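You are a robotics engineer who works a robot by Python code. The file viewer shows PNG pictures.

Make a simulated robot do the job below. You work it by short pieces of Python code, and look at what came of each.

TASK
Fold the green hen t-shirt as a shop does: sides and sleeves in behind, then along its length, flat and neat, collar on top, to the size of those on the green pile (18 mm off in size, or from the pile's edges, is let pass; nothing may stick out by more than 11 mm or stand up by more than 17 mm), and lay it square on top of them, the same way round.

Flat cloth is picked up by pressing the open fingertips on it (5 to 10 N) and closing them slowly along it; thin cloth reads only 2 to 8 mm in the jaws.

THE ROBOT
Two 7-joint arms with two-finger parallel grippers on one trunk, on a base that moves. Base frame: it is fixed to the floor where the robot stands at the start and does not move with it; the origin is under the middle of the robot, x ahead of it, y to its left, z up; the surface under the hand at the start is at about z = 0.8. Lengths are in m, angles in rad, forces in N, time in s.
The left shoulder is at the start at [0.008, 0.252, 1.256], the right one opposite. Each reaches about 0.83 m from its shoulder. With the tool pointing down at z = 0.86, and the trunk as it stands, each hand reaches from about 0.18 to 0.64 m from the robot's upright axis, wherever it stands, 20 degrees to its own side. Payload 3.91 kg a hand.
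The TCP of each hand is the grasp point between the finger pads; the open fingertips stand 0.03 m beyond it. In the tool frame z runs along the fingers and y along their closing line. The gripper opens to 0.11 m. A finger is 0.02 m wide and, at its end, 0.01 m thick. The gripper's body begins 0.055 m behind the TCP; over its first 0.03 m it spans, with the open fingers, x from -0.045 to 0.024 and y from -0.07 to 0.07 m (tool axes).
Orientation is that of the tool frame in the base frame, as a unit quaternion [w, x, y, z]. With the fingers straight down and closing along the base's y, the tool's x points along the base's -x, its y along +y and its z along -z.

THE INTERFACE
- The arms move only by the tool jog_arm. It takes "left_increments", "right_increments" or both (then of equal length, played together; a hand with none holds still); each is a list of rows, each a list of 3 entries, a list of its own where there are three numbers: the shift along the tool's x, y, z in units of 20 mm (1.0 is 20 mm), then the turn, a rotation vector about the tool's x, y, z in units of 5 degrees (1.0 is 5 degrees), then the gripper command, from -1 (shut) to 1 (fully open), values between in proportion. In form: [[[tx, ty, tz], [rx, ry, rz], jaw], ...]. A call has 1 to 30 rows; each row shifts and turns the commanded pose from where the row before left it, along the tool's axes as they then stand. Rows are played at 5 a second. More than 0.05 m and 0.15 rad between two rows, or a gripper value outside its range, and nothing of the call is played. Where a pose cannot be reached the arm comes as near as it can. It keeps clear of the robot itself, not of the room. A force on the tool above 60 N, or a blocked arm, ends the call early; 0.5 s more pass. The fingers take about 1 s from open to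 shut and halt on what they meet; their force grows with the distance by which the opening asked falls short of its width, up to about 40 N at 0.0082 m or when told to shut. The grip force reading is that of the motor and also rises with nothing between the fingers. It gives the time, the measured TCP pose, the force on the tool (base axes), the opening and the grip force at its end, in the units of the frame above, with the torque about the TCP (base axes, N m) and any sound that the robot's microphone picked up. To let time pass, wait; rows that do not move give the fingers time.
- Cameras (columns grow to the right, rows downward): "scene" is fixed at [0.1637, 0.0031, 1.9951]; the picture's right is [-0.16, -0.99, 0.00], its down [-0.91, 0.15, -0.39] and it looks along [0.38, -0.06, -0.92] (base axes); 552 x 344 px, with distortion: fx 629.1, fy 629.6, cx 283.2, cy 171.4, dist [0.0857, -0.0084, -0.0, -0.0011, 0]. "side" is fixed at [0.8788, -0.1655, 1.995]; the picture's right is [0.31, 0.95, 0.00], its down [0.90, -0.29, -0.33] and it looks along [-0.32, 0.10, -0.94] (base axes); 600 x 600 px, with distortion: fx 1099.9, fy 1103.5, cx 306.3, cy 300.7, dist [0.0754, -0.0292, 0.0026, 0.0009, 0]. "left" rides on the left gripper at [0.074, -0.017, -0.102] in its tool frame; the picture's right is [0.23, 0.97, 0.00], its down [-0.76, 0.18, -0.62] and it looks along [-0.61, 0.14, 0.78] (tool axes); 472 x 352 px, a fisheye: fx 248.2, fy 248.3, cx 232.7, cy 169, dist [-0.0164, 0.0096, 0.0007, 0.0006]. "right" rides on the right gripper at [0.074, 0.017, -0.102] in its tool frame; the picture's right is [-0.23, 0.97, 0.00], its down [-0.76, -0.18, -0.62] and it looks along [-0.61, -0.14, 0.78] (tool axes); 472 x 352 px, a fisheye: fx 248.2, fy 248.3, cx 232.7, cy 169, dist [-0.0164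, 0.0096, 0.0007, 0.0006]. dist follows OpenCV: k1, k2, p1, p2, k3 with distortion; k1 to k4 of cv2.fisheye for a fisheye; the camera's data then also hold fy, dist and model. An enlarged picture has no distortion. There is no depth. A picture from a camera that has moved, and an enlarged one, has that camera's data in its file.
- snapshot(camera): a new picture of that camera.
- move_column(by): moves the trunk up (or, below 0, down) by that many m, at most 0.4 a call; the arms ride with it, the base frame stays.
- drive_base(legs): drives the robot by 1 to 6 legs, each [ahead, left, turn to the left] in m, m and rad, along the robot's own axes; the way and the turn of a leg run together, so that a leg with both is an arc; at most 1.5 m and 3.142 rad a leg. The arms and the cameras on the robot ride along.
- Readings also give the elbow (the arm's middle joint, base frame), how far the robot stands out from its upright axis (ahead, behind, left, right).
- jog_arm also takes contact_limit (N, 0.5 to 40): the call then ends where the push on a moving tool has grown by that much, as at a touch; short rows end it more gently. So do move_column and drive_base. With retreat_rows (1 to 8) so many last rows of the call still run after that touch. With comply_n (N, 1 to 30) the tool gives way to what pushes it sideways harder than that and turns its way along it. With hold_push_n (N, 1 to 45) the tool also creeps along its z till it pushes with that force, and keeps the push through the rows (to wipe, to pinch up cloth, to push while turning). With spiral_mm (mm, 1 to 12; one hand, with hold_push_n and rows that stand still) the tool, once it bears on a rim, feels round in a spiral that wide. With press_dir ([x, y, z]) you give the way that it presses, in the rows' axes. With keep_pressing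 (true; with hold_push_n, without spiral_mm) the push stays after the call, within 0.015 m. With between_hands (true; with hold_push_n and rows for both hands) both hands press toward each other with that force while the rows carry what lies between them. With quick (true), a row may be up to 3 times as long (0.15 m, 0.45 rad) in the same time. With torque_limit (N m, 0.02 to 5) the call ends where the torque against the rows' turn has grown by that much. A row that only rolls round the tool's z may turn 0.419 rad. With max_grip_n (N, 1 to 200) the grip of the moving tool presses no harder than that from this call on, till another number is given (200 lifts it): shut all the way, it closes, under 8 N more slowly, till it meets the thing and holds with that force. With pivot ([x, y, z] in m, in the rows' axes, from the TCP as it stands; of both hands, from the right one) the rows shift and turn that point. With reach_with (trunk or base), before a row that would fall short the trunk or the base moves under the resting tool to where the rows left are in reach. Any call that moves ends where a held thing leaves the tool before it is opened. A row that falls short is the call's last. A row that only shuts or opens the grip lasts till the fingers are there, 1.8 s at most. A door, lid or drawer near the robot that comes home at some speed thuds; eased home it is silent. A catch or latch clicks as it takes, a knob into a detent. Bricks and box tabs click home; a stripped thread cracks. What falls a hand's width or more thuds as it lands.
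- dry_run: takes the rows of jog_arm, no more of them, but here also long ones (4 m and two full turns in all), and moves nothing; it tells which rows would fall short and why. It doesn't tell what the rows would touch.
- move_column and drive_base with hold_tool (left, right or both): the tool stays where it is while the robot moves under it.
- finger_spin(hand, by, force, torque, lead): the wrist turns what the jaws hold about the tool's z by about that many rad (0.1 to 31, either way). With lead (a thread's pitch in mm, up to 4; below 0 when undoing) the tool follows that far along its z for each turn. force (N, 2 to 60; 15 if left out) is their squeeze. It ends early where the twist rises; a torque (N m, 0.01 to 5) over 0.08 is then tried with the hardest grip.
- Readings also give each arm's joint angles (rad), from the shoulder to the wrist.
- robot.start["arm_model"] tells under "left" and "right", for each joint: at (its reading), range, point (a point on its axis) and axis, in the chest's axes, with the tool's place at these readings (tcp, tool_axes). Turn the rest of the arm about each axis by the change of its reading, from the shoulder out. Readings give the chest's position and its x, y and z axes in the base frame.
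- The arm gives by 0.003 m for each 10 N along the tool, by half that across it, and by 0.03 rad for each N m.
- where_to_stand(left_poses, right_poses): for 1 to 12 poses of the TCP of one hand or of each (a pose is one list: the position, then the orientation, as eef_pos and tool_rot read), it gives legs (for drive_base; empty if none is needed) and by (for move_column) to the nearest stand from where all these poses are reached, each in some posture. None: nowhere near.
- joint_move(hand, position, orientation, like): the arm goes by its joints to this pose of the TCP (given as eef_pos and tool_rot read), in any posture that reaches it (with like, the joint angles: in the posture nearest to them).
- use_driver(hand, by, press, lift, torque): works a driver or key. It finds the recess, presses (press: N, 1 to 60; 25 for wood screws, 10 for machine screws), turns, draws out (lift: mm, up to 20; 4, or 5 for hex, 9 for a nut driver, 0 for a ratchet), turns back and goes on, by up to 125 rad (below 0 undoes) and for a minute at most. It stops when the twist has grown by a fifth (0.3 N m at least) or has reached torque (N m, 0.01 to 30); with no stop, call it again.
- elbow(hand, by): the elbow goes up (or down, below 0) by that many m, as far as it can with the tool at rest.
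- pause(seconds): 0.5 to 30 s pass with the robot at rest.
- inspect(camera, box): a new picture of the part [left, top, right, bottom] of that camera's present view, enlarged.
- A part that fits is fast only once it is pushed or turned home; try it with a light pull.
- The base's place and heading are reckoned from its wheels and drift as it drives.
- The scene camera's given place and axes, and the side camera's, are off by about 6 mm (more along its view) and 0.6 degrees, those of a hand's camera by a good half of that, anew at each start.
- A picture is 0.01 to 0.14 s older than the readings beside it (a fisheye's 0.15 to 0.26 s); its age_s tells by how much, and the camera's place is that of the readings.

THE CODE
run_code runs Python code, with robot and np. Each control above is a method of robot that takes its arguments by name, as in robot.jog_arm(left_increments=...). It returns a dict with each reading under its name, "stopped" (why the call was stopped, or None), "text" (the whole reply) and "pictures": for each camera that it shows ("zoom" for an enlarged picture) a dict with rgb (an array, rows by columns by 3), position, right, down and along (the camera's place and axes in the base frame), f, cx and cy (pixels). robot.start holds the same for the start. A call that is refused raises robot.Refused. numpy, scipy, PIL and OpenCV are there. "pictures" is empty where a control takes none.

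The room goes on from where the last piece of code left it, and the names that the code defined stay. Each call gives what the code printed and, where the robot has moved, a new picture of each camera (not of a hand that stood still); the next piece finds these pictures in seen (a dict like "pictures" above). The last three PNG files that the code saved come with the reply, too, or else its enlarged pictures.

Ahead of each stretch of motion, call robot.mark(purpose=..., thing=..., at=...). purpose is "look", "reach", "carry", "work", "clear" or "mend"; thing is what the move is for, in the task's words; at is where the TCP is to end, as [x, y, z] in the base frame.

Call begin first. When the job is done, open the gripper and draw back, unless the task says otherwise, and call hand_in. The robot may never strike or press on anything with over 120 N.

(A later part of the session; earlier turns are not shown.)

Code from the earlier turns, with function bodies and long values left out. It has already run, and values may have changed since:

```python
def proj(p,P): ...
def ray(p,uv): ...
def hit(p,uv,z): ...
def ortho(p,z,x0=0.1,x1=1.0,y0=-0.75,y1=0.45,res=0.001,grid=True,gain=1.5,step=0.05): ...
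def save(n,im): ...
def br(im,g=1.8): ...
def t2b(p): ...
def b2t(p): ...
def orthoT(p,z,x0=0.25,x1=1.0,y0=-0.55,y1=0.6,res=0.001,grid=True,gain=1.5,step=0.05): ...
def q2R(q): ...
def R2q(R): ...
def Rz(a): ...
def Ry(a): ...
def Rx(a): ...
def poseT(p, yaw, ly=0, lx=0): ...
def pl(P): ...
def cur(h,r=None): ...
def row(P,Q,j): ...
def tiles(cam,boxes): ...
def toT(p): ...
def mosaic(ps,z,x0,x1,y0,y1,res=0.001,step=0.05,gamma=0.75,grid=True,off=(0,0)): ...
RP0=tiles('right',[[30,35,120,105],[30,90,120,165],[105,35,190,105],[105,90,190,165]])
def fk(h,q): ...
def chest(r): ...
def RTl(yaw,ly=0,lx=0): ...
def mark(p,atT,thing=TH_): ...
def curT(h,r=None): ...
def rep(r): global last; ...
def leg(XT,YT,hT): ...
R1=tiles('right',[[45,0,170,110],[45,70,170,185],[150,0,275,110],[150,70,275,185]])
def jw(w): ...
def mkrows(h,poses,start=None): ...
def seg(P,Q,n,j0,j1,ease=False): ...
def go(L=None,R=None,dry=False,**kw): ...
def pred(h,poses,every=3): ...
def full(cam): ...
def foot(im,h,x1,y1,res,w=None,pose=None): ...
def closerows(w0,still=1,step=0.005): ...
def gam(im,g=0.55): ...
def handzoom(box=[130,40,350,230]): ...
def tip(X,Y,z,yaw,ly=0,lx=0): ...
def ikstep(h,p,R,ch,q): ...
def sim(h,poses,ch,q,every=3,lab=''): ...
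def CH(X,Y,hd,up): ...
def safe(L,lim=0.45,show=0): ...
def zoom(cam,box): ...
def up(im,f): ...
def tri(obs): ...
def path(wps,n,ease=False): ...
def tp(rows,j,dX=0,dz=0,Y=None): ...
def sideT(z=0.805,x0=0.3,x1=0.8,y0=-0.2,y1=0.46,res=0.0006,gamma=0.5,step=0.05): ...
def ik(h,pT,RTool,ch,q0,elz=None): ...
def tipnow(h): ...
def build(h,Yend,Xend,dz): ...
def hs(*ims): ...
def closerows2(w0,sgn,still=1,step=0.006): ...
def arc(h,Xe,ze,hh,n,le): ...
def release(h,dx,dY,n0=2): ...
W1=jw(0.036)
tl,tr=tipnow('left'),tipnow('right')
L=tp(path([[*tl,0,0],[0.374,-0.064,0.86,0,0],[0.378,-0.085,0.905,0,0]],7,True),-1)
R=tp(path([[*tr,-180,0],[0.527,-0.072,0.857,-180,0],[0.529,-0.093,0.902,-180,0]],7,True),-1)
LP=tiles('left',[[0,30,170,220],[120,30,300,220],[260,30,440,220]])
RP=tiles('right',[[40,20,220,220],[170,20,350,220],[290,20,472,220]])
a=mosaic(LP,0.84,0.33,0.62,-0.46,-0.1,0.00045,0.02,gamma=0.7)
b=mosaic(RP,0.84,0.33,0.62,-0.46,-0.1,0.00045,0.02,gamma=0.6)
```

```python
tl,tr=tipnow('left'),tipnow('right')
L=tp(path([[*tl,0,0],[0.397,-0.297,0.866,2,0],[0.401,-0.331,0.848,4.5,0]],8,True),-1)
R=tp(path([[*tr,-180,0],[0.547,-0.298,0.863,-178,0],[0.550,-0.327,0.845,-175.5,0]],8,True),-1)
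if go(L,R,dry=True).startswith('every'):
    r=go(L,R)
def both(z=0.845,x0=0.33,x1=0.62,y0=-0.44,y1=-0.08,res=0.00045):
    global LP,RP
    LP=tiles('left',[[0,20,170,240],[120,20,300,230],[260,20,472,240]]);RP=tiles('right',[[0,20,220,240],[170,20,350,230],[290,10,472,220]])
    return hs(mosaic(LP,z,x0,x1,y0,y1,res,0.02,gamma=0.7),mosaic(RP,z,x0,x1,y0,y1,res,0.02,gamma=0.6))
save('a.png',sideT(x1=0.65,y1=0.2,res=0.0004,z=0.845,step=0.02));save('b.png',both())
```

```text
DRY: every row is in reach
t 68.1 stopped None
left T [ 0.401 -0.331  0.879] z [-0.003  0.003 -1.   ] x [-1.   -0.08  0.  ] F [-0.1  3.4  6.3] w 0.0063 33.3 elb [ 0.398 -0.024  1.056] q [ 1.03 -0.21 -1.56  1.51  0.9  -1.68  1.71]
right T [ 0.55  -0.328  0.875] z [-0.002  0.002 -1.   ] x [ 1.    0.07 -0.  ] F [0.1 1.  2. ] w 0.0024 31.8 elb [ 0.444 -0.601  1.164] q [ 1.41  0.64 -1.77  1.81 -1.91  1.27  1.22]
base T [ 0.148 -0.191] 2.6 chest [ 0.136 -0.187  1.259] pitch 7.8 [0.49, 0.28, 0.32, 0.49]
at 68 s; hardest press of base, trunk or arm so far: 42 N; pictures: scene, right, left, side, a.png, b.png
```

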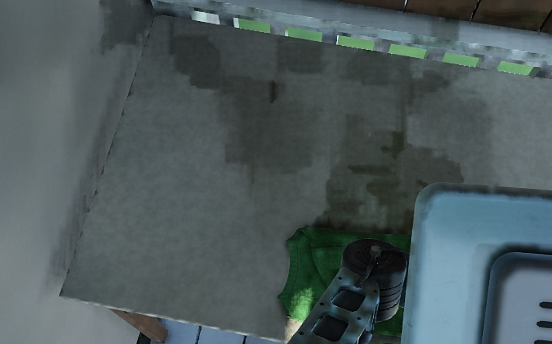

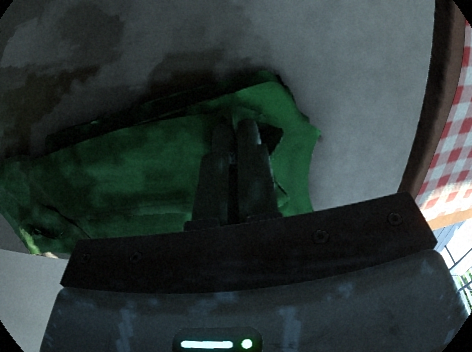

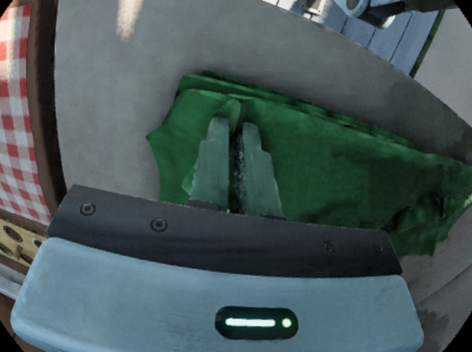

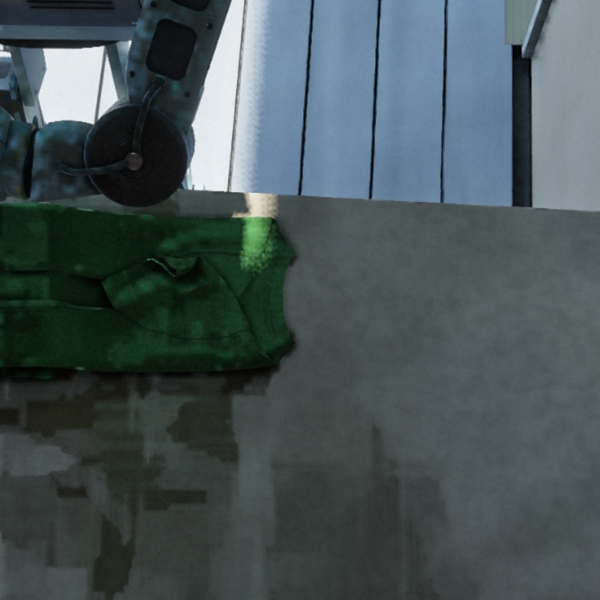

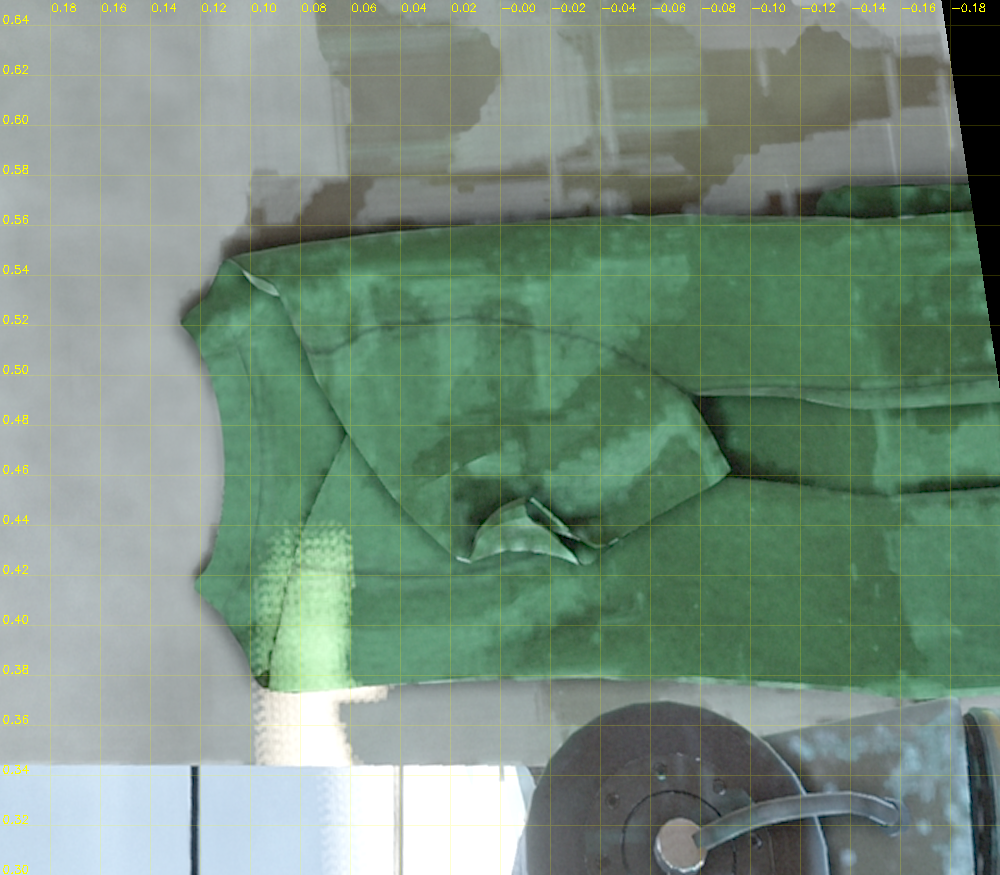

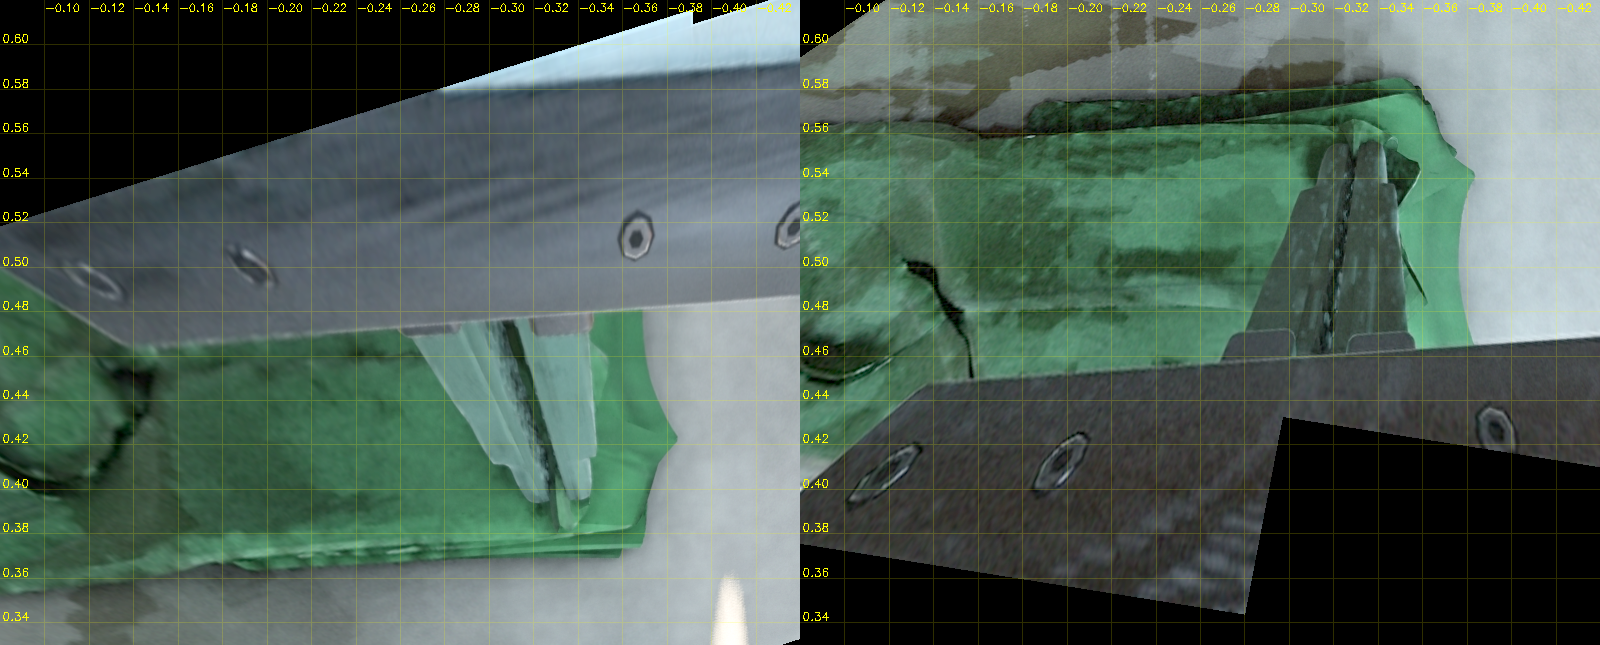

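```python
def openrows(w0,w1,sgn,n=4):
    out=[];wp=w0
    for w in list(np.linspace(0.014,w1,n))+[w1]:
        out.append([[0,sgn*(w-wp)/2/0.02,0],[0,0,0],jw(w)]);wp=w
    return out
mark('work',[0.402,-0.346,0.879])
r=rep(robot.jog_arm(left_increments=openrows(0.006,0.036,-1),right_increments=openrows(0.003,0.036,1),hold_push_n=3))
tl,tr=tipnow('left'),tipnow('right')
L=tp(path([[*tl,4.5,0],[tl[0],tl[1]+0.003,0.885,4.5,0],[tl[0],tl[1]+0.05,0.915,4.5,0]],5,True),W1)
R=tp(path([[*tr,-175.5,0],[tr[0],tr[1]+0.003,0.882,-175.5,0],[tr[0],tr[1]+0.05,0.912,-175.5,0]],5,True),W1)
if go(L,R,dry=True).startswith('every'):
    mark('clear',L[-1][0]);r=go(L,R)
save('b.png',both(0.85));save('a.png',handzoom([90,30,400,230]))
```

```text
t 69.6 stopped None
left T [ 0.402 -0.347  0.879] z [-0.004  0.009 -1.   ] x [-1.   -0.08  0.  ] F [-0.4  1.7  2.2] w 0.036 0.9 elb [ 0.394 -0.041  1.059] q [ 1.03 -0.26 -1.56  1.44  0.89 -1.67  1.7 ]
right T [ 0.551 -0.345  0.874] z [-0.002  0.002 -1.   ] x [ 1.    0.08 -0.  ] F [0.5 0.5 1.3] w 0.0363 0.1 elb [ 0.438 -0.613  1.166] q [ 1.41  0.68 -1.77  1.82 -1.91  1.26  1.18]
base T [ 0.148 -0.191] 2.6 chest [ 0.137 -0.187  1.259] pitch 7.8 [0.5, 0.28, 0.32, 0.51]
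DRY: every row is in reach
t 71.1 stopped None
left T [ 0.402 -0.296  0.944] z [ 0.002 -0.01  -1.   ] x [-1.   -0.08 -0.  ] F [0.2 0.2 0.5] w 0.0359 0.0 elb [0.434 0.011 1.097] q [ 1.2  -0.11 -1.54  1.75  1.08 -1.73  1.84]
right T [ 0.552 -0.295  0.942] z [ 0.006  0.001 -1.   ] x [1.   0.08 0.01] F [ 0.7 -0.3  0.3] w 0.0362 0.0 elb [ 0.461 -0.584  1.191] q [ 1.5   0.58 -1.69  1.88 -1.82  1.4   1.29]
base T [ 0.148 -0.191] 2.6 chest [ 0.137 -0.187  1.259] pitch 7.8 [0.5, 0.28, 0.31, 0.47]
at 71 s; hardest press of base, trunk or arm so far: 42 N; pictures: scene, right, left, side, b.png, a.png
```

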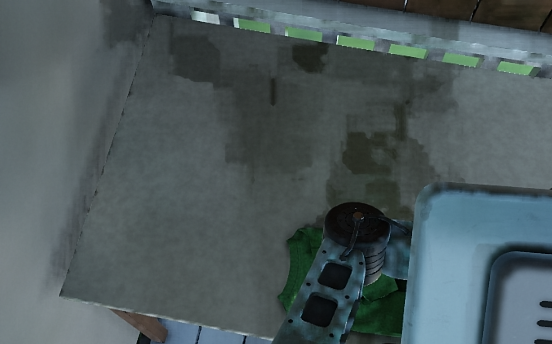

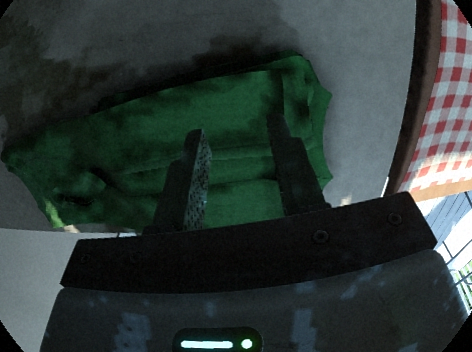

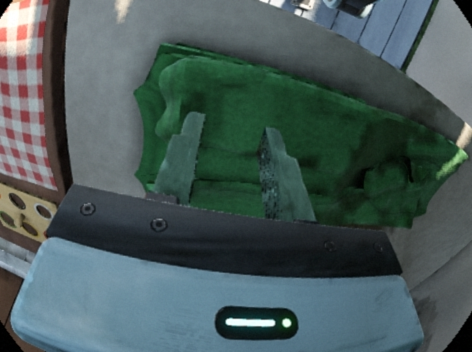

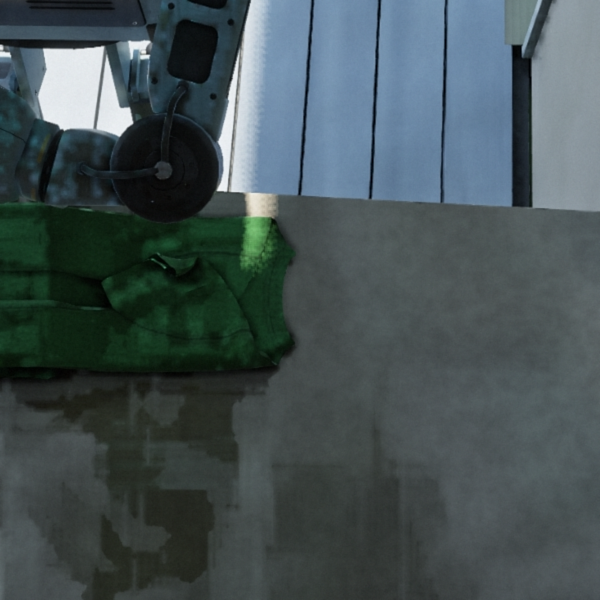

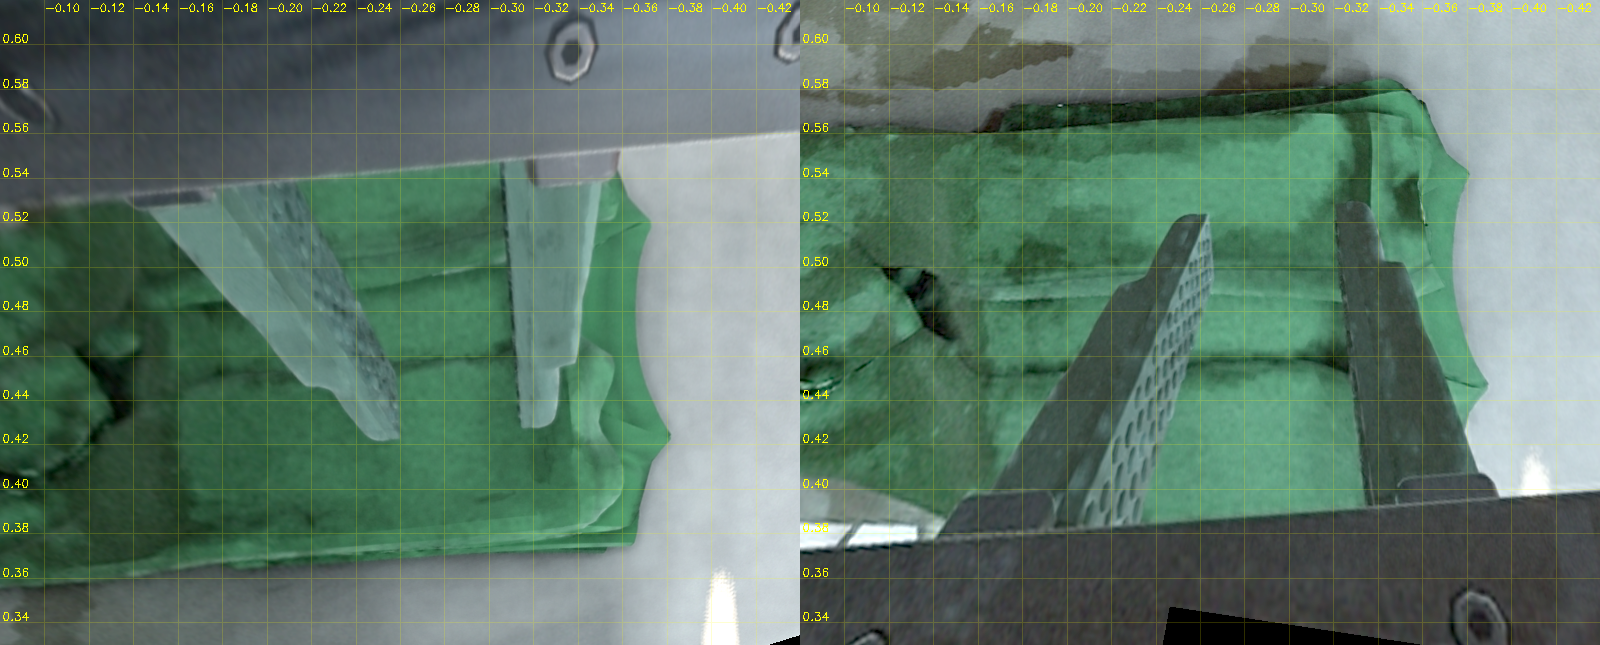

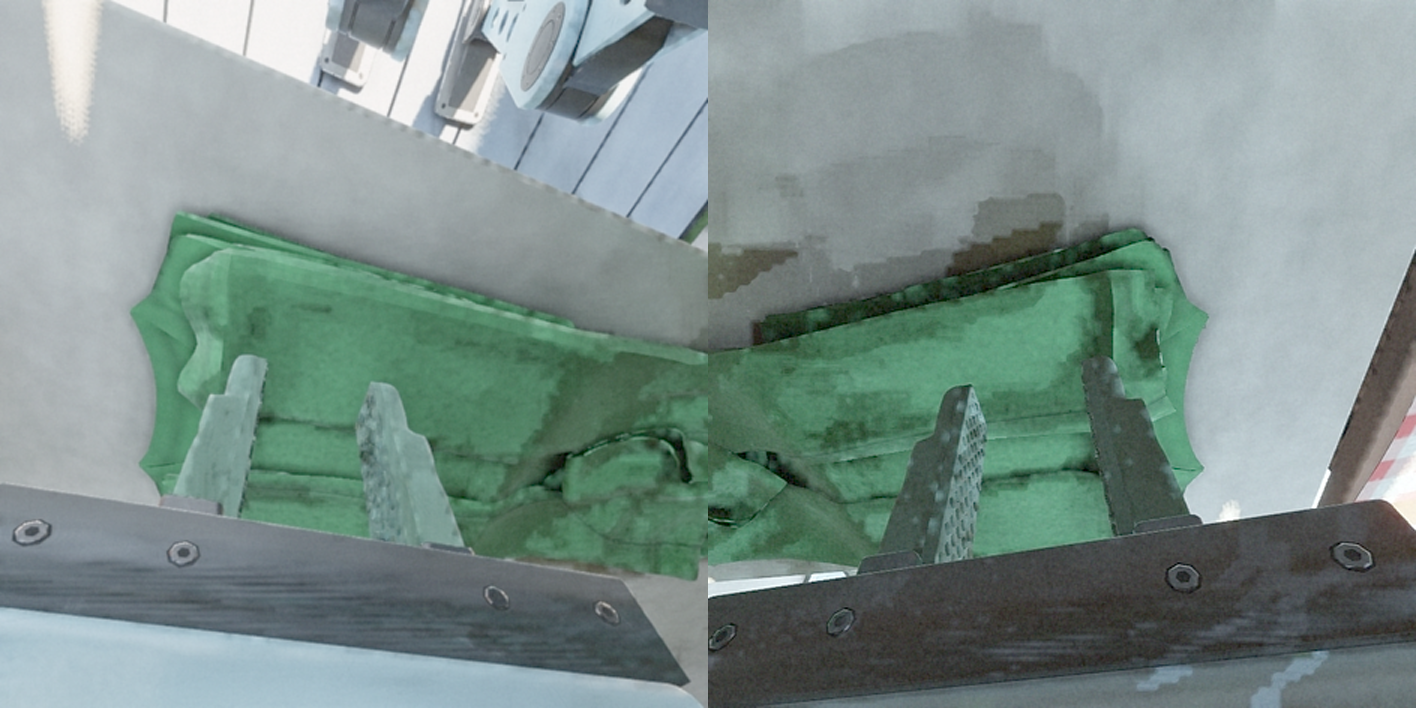

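```python
zl=zoom('left',[120,35,240,205]);zr=zoom('right',[250,40,350,200])
save('a.png',hs(up(gam(zl['rgb'],0.75),1.7),up(gam(zr['rgb'],0.6),1.7)))
zl2=zoom('left',[310,120,472,260]);zr2=zoom('right',[0,120,170,250])
save('b.png',hs(up(gam(zl2['rgb'],0.6),1.7),up(gam(zr2['rgb'],0.55),1.7)))
```

```text
at 71 s; hardest press of base, trunk or arm so far: 42 N; pictures: a.png, b.png
```

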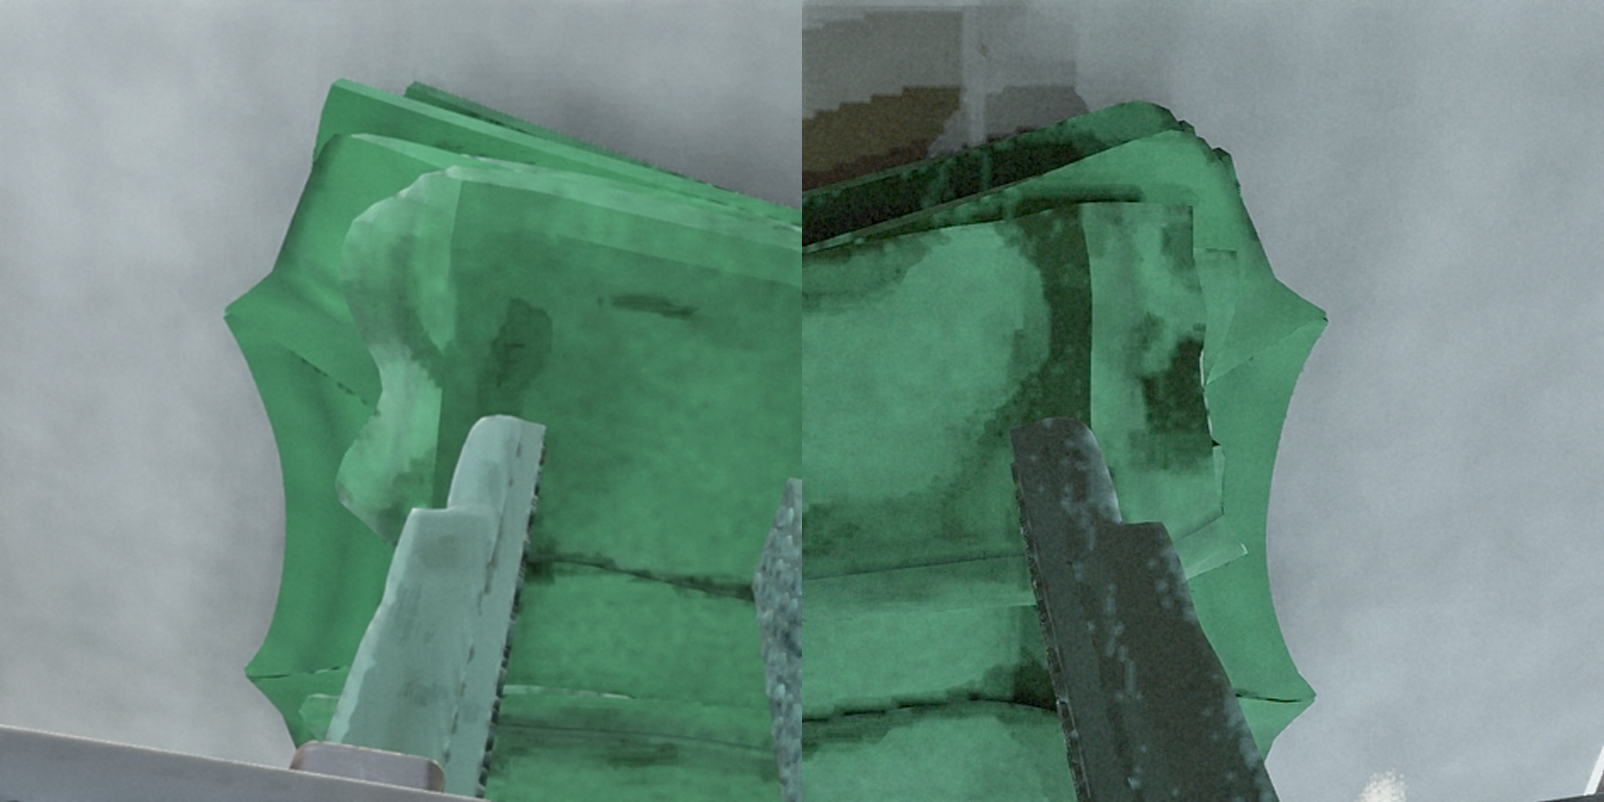

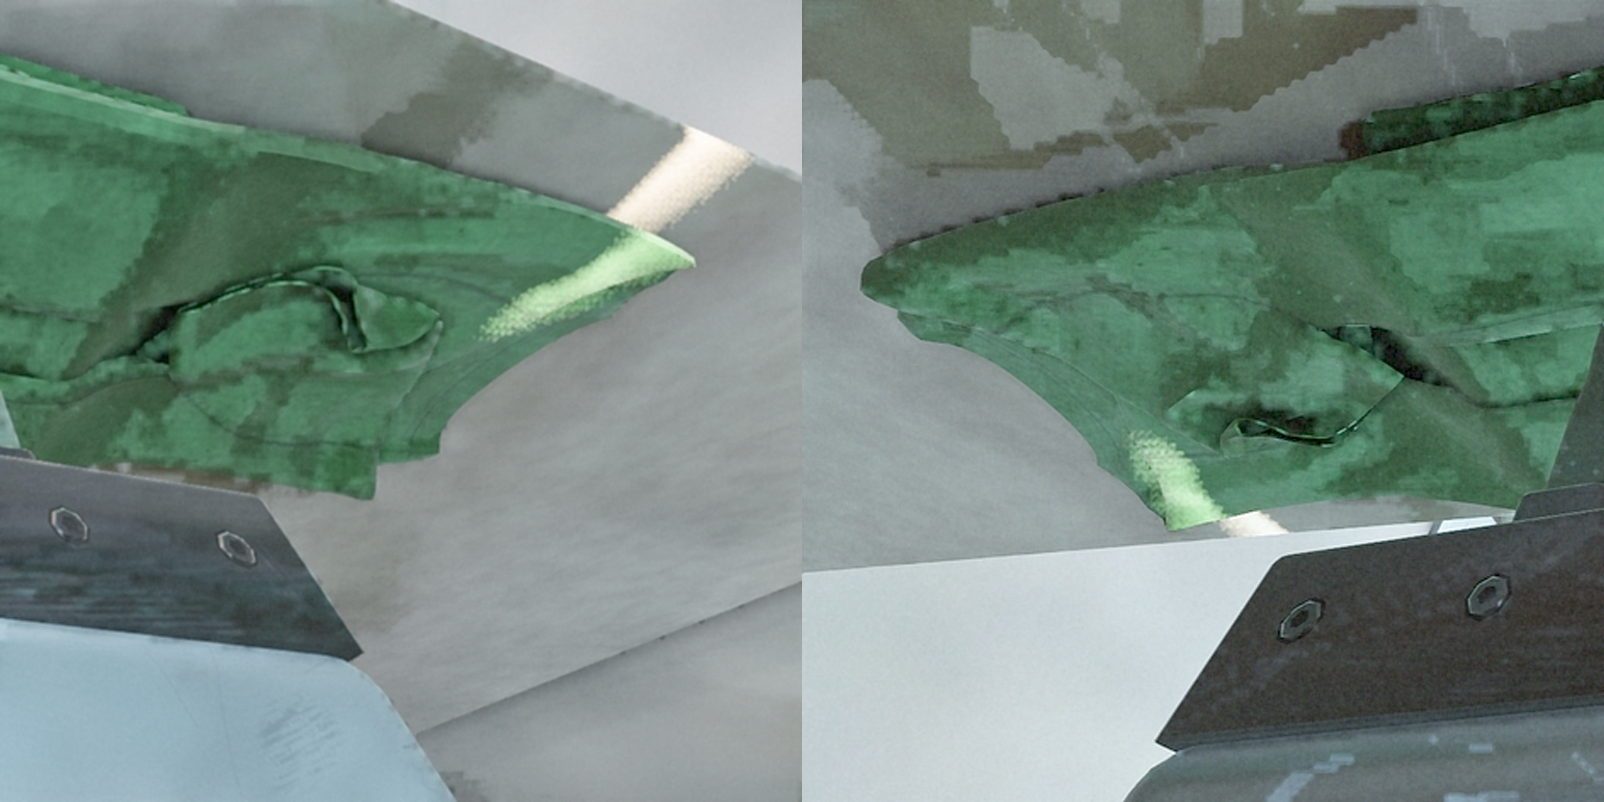

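```python
mark('reach',[0.47,-0.013,0.85])
r=rep(robot.drive_base(legs=[leg(0.138,-0.075,2.6)]))
tl,tr=tipnow('left'),tipnow('right')
WB=jw(0.013)
A=path([[*tl,4.5,0],[0.44,-0.09,0.895,2,0],[0.472,-0.018,0.855,0,0],[0.474,-0.013,0.84,0,0]],9,True)
L=[(*tip(*a),W1+(WB-W1)*min(1,(i+1)/4)) for i,a in enumerate(A)]
R=tp(path([[*tr,-175.5,0],[0.60,-0.14,0.9,-178,0]],9,True),W1)
if safe(L) and go(L,R,dry=True).startswith('every'):
    r=go(L,R)
save('a.png',foot(mosaic(full('left'),0.82,0.33,0.58,-0.14,0.14,0.0003,0.02,gamma=0.55),'left',0.58,0.14,0.0003))
save('b.png',handzoom([60,30,400,240]))
```

```text
t 73.2 stopped None
left T [ 0.392 -0.177  0.944] z [ 0.   -0.01 -1.  ] x [-1.   -0.08  0.  ] F [ 0.1 -0.3  0.2] w 0.0359 0.0 elb [0.424 0.129 1.097] q [ 1.2  -0.11 -1.54  1.74  1.08 -1.73  1.84]
right T [ 0.542 -0.175  0.941] z [ 0.006  0.001 -1.   ] x [1.   0.08 0.01] F [-0.2 -0.2  0.5] w 0.0362 0.1 elb [ 0.452 -0.465  1.191] q [ 1.5   0.58 -1.69  1.88 -1.82  1.4   1.29]
base T [ 0.136 -0.07 ] 2.7 chest [ 0.127 -0.068  1.259] pitch 7.8 [0.5, 0.28, 0.31, 0.47]
left elbow max Y 0.287 min z 1.094 q end [ 1.19  0.36 -1.58  1.83  1.04 -1.51  1.44]
DRY: every row is in reach
t 75.5 stopped None
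left T [ 0.474 -0.013  0.871] z [-0.001  0.004 -1.   ] x [-1. -0.  0.] F [ 0.  -0.3  0.3] w 0.0129 0.1 elb [0.407 0.286 1.09 ] q [ 1.17  0.36 -1.56  1.83  1.03 -1.53  1.44]
right T [ 0.6  -0.14  0.93] z [-0.004 -0.001 -1.   ] x [ 1.    0.03 -0.  ] F [ 0.  -0.4 -0.1] w 0.0362 0.1 elb [ 0.47  -0.413  1.183] q [ 1.49  0.42 -1.66  1.56 -1.78  1.39  1.19]
base T [ 0.136 -0.07 ] 2.7 chest [ 0.127 -0.069  1.259] pitch 7.8 [0.56, 0.28, 0.39, 0.42]
at 75 s; hardest press of base, trunk or arm so far: 42 N; pictures: scene, right, left, side, a.png, b.png
```

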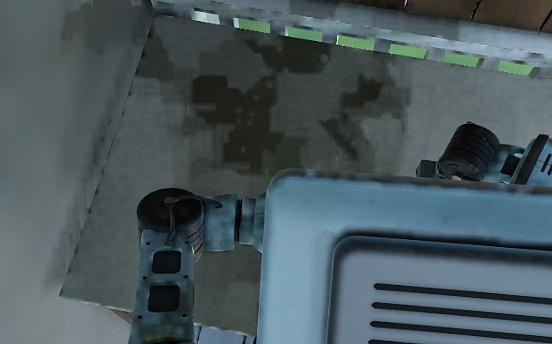

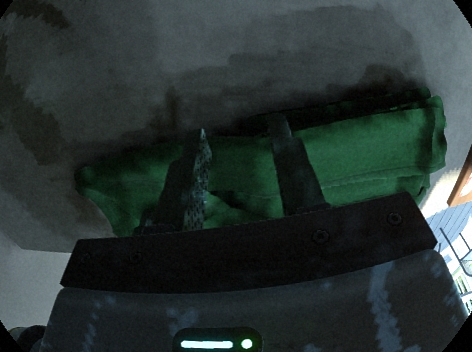

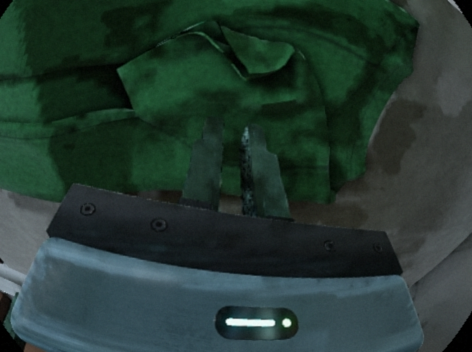

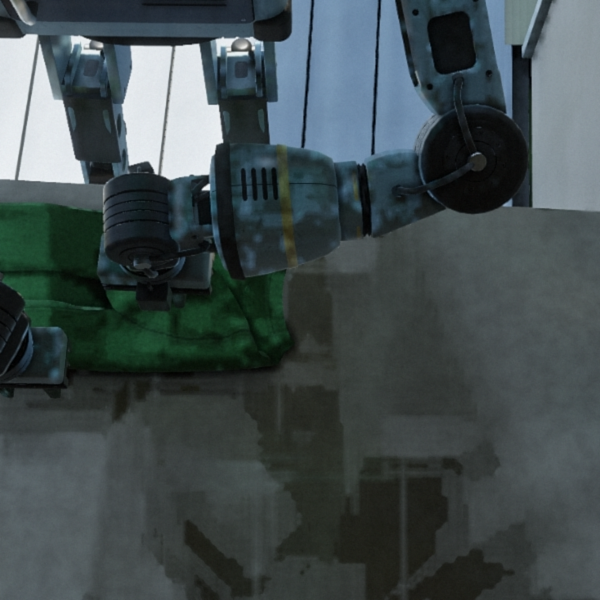

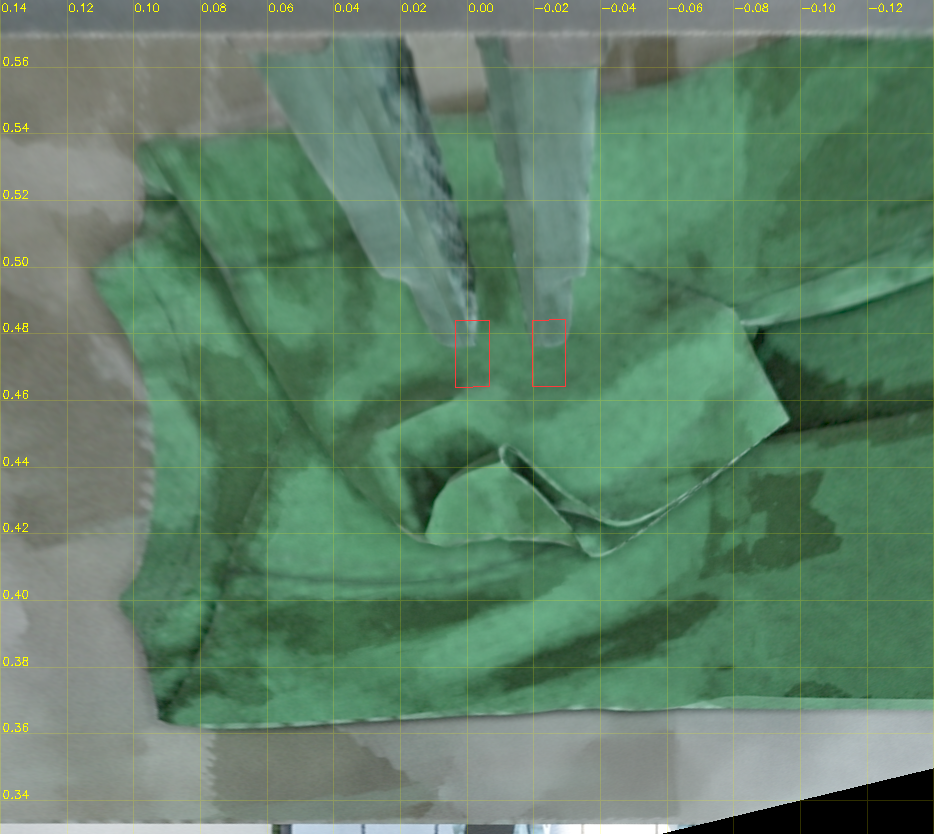

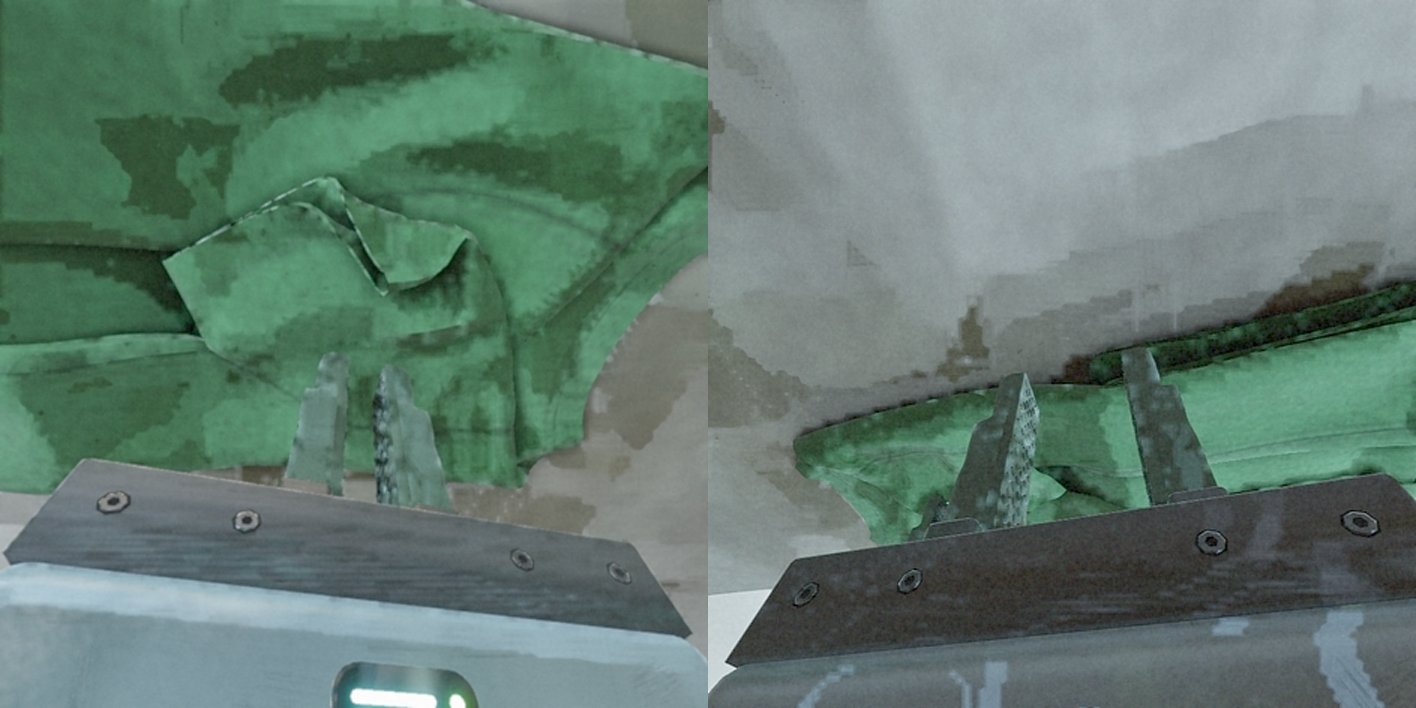

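```python
tl=tipnow('left')
L=tp(path([[*tl,0,0],[0.468,-0.009,0.822,0,0],[0.458,-0.009,0.816,0,0]],4),-1)
L+=tp(path([[0.458,-0.009,0.816,0,0],[0.42,-0.009,0.8165,0,0],[0.388,-0.009,0.82,0,0]],8),-1)
A=path([[0.388,-0.009,0.82,0,0],[0.383,-0.004,0.84,0,0],[0.384,0.04,0.855,0,0]],5,True)
L+=[(*tip(*a),jw(0.03) if i>1 else -1) for i,a in enumerate(A)]
if safe(L) and go(L,dry=True).startswith('every'):
    mark('work',[0.388,-0.009,0.85]);r=go(L)
save('a.png',foot(mosaic(full('left'),0.815,0.33,0.58,-0.14,0.14,0.0003,0.02,gamma=0.55),'left',0.58,0.14,0.0003))
save('b.png',handzoom([60,30,400,240]))
save('c.png',sideT(x1=0.65,y1=0.2,res=0.0004,z=0.812,step=0.02))
```

```text
left elbow max Y 0.348 min z 1.063 q end [ 1.12  0.57 -1.62  2.22  0.95 -1.59  1.61]
DRY: every row is in reach
t 79.3 stopped None
left T [0.384 0.041 0.885] z [ 0.003 -0.006 -1.   ] x [-1.    0.01 -0.  ] F [ 0.1 -0.2  0. ] w 0.03 0.1 elb [0.372 0.35  1.089] q [ 1.12  0.57 -1.62  2.22  0.94 -1.58  1.61]
right T [ 0.6  -0.14  0.93] z [-0.004 -0.001 -1.   ] x [ 1.    0.03 -0.  ] F [ 0.2 -0.   0.3] w 0.0362 0.1 elb [ 0.47  -0.413  1.183] q [ 1.49  0.42 -1.66  1.56 -1.78  1.39  1.19]
base T [ 0.136 -0.07 ] 2.7 chest [ 0.127 -0.069  1.259] pitch 7.7 [0.56, 0.28, 0.47, 0.42]
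at 79 s; hardest press of base, trunk or arm so far: 42 N; pictures: scene, left, side, a.png, b.png, c.png
```

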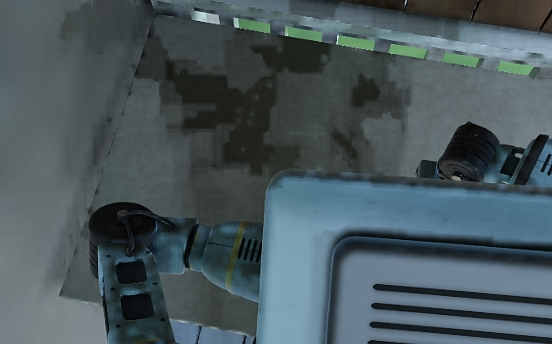

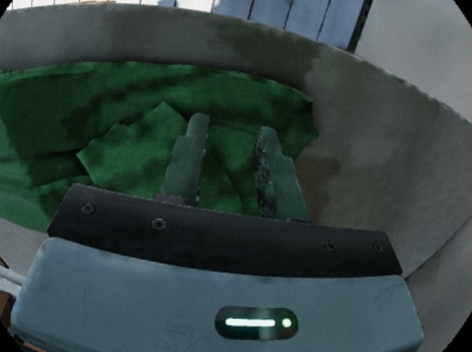

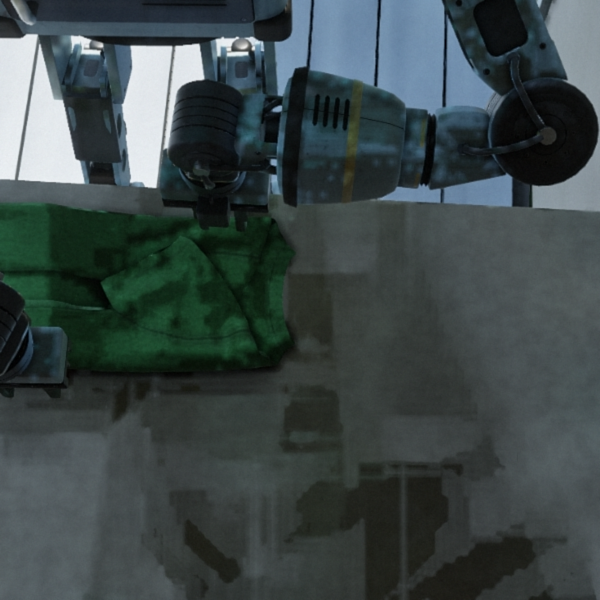

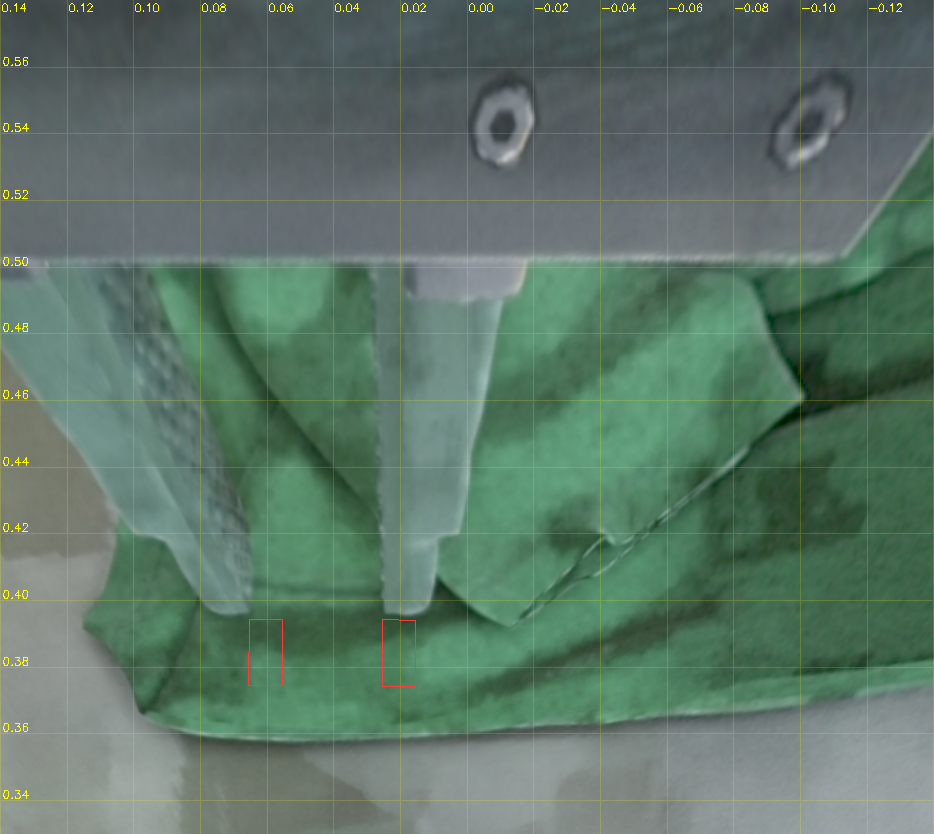

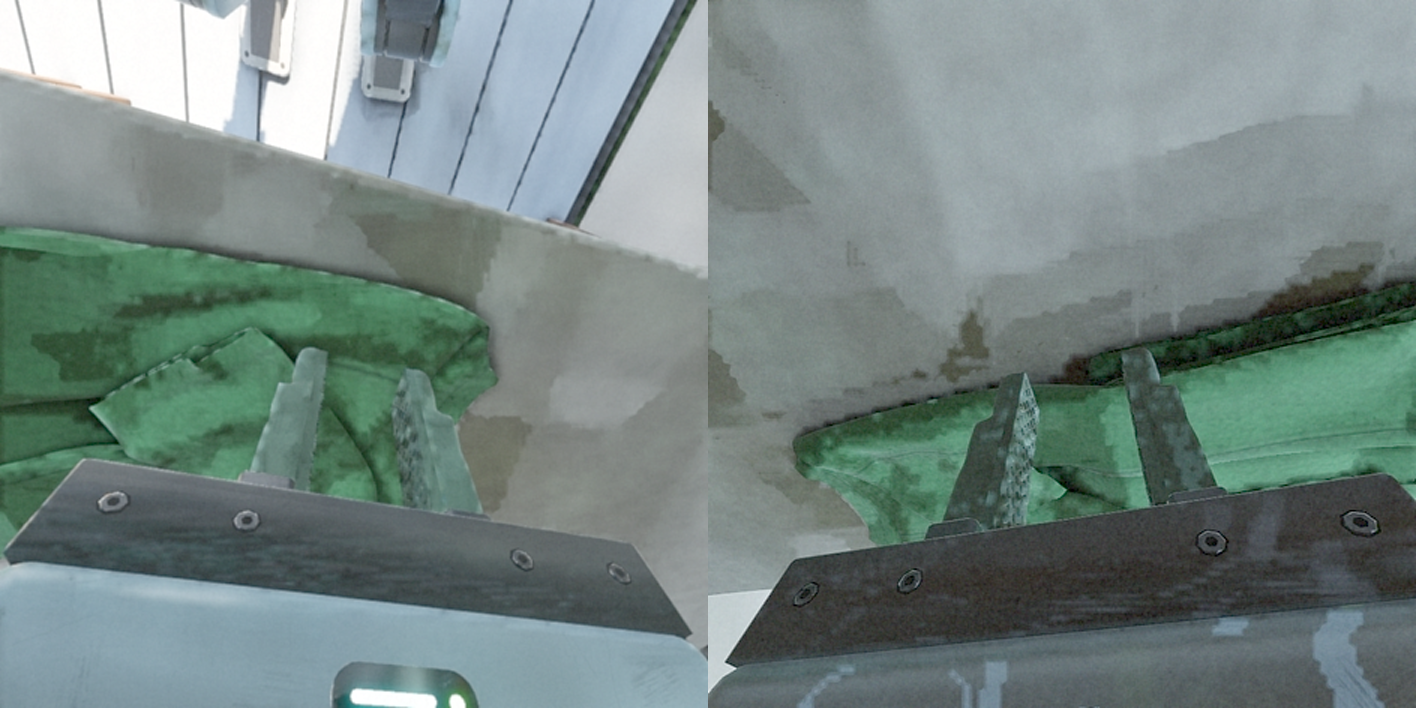

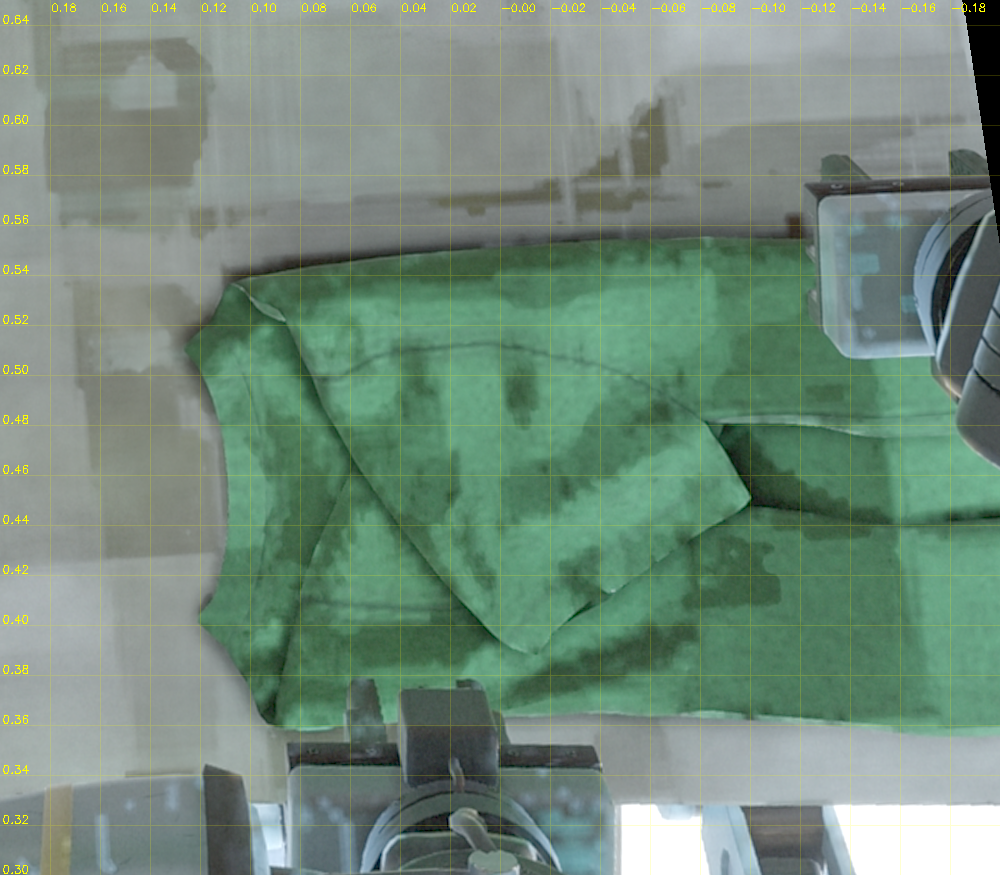

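```python
W2=jw(0.034)
tl,tr=tipnow('left'),tipnow('right')
L=tp(path([[*tl,0,0,0],[0.377,0.08,0.848,0,0,-4],[0.376,0.088,0.828,0,0,-5.5]],11,True),W2)
R=tp(path([[*tr,-178,0,0],[0.55,0.02,0.875,-180,0,-3],[0.529,0.088,0.845,-180,0,-5.5],[0.527,0.095,0.826,-180,0,-5.5]],11,True),W2)
if safe(L) and go(L,R,dry=True).startswith('every'):
    mark('reach',L[-1][0]);r=go(L,R)
    a=foot(mosaic(full('left'),0.81,0.33,0.58,-0.02,0.2,0.0003,0.02,gamma=0.55),'left',0.58,0.2,0.0003)
    b=foot(mosaic(full('right'),0.806,0.33,0.58,-0.02,0.2,0.0003,0.02,gamma=0.55),'right',0.58,0.2,0.0003)
    save('a.png',hs(a,b));save('b.png',handzoom([130,40,350,230]))
```

```text
left elbow max Y 0.409 min z 1.091 q end [ 1.06  0.79 -1.64  2.26  0.88 -1.37  1.48]
DRY: right hand would fall short: row 10, 11 (row 10: the arm would meet the robot's body; short by 0.007 m and 0.0 rad; the last pose is in reach with the trunk moved by -0.05 m; with reach_with the robot looks for a place from which the rows are in reach)
at 79 s; hardest press of base, trunk or arm so far: 42 N; pictures: scene, side
```

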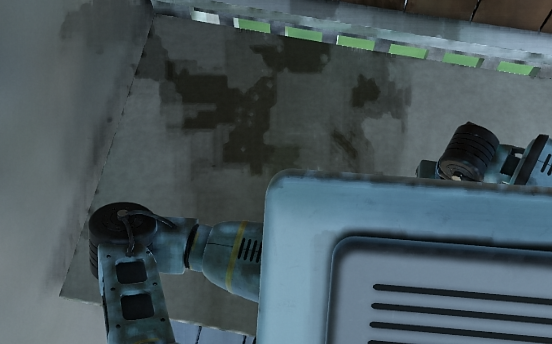

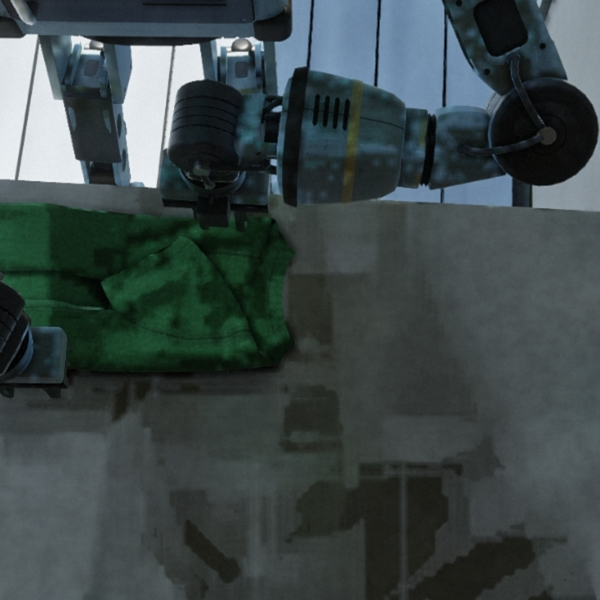

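```python
for d in(0.015,0.03,0.045):
    L=tp(path([[*tl,0,0,0],[0.376,0.09-d,0.806,0,0,-6]],6),W2)
    R=tp(path([[*tr,-178,0,0],[0.55,0.02-d,0.875,-180,0,-3],[0.529,0.09-d,0.845,-180,0,-5.5],[0.527,0.10-d,0.80,-180,0,-6]],11,True),W2)
    L=L+[L[-1]]*5
    print(d,end=' ');go(L,R,dry=True)
```

```text
0.015 DRY: right hand would fall short: row 10, 11 (row 10: the arm would meet the robot's body; short by 0.011 m and 0.0 rad; the last pose is in reach with the trunk moved by -0.05 m; with reach_with the robot looks for a place from which the rows are in reach)
0.03 DRY: every row is in reach
0.045 DRY: every row is in reach
at 79 s; hardest press of base, trunk or arm so far: 42 N; pictures: scene, side
```

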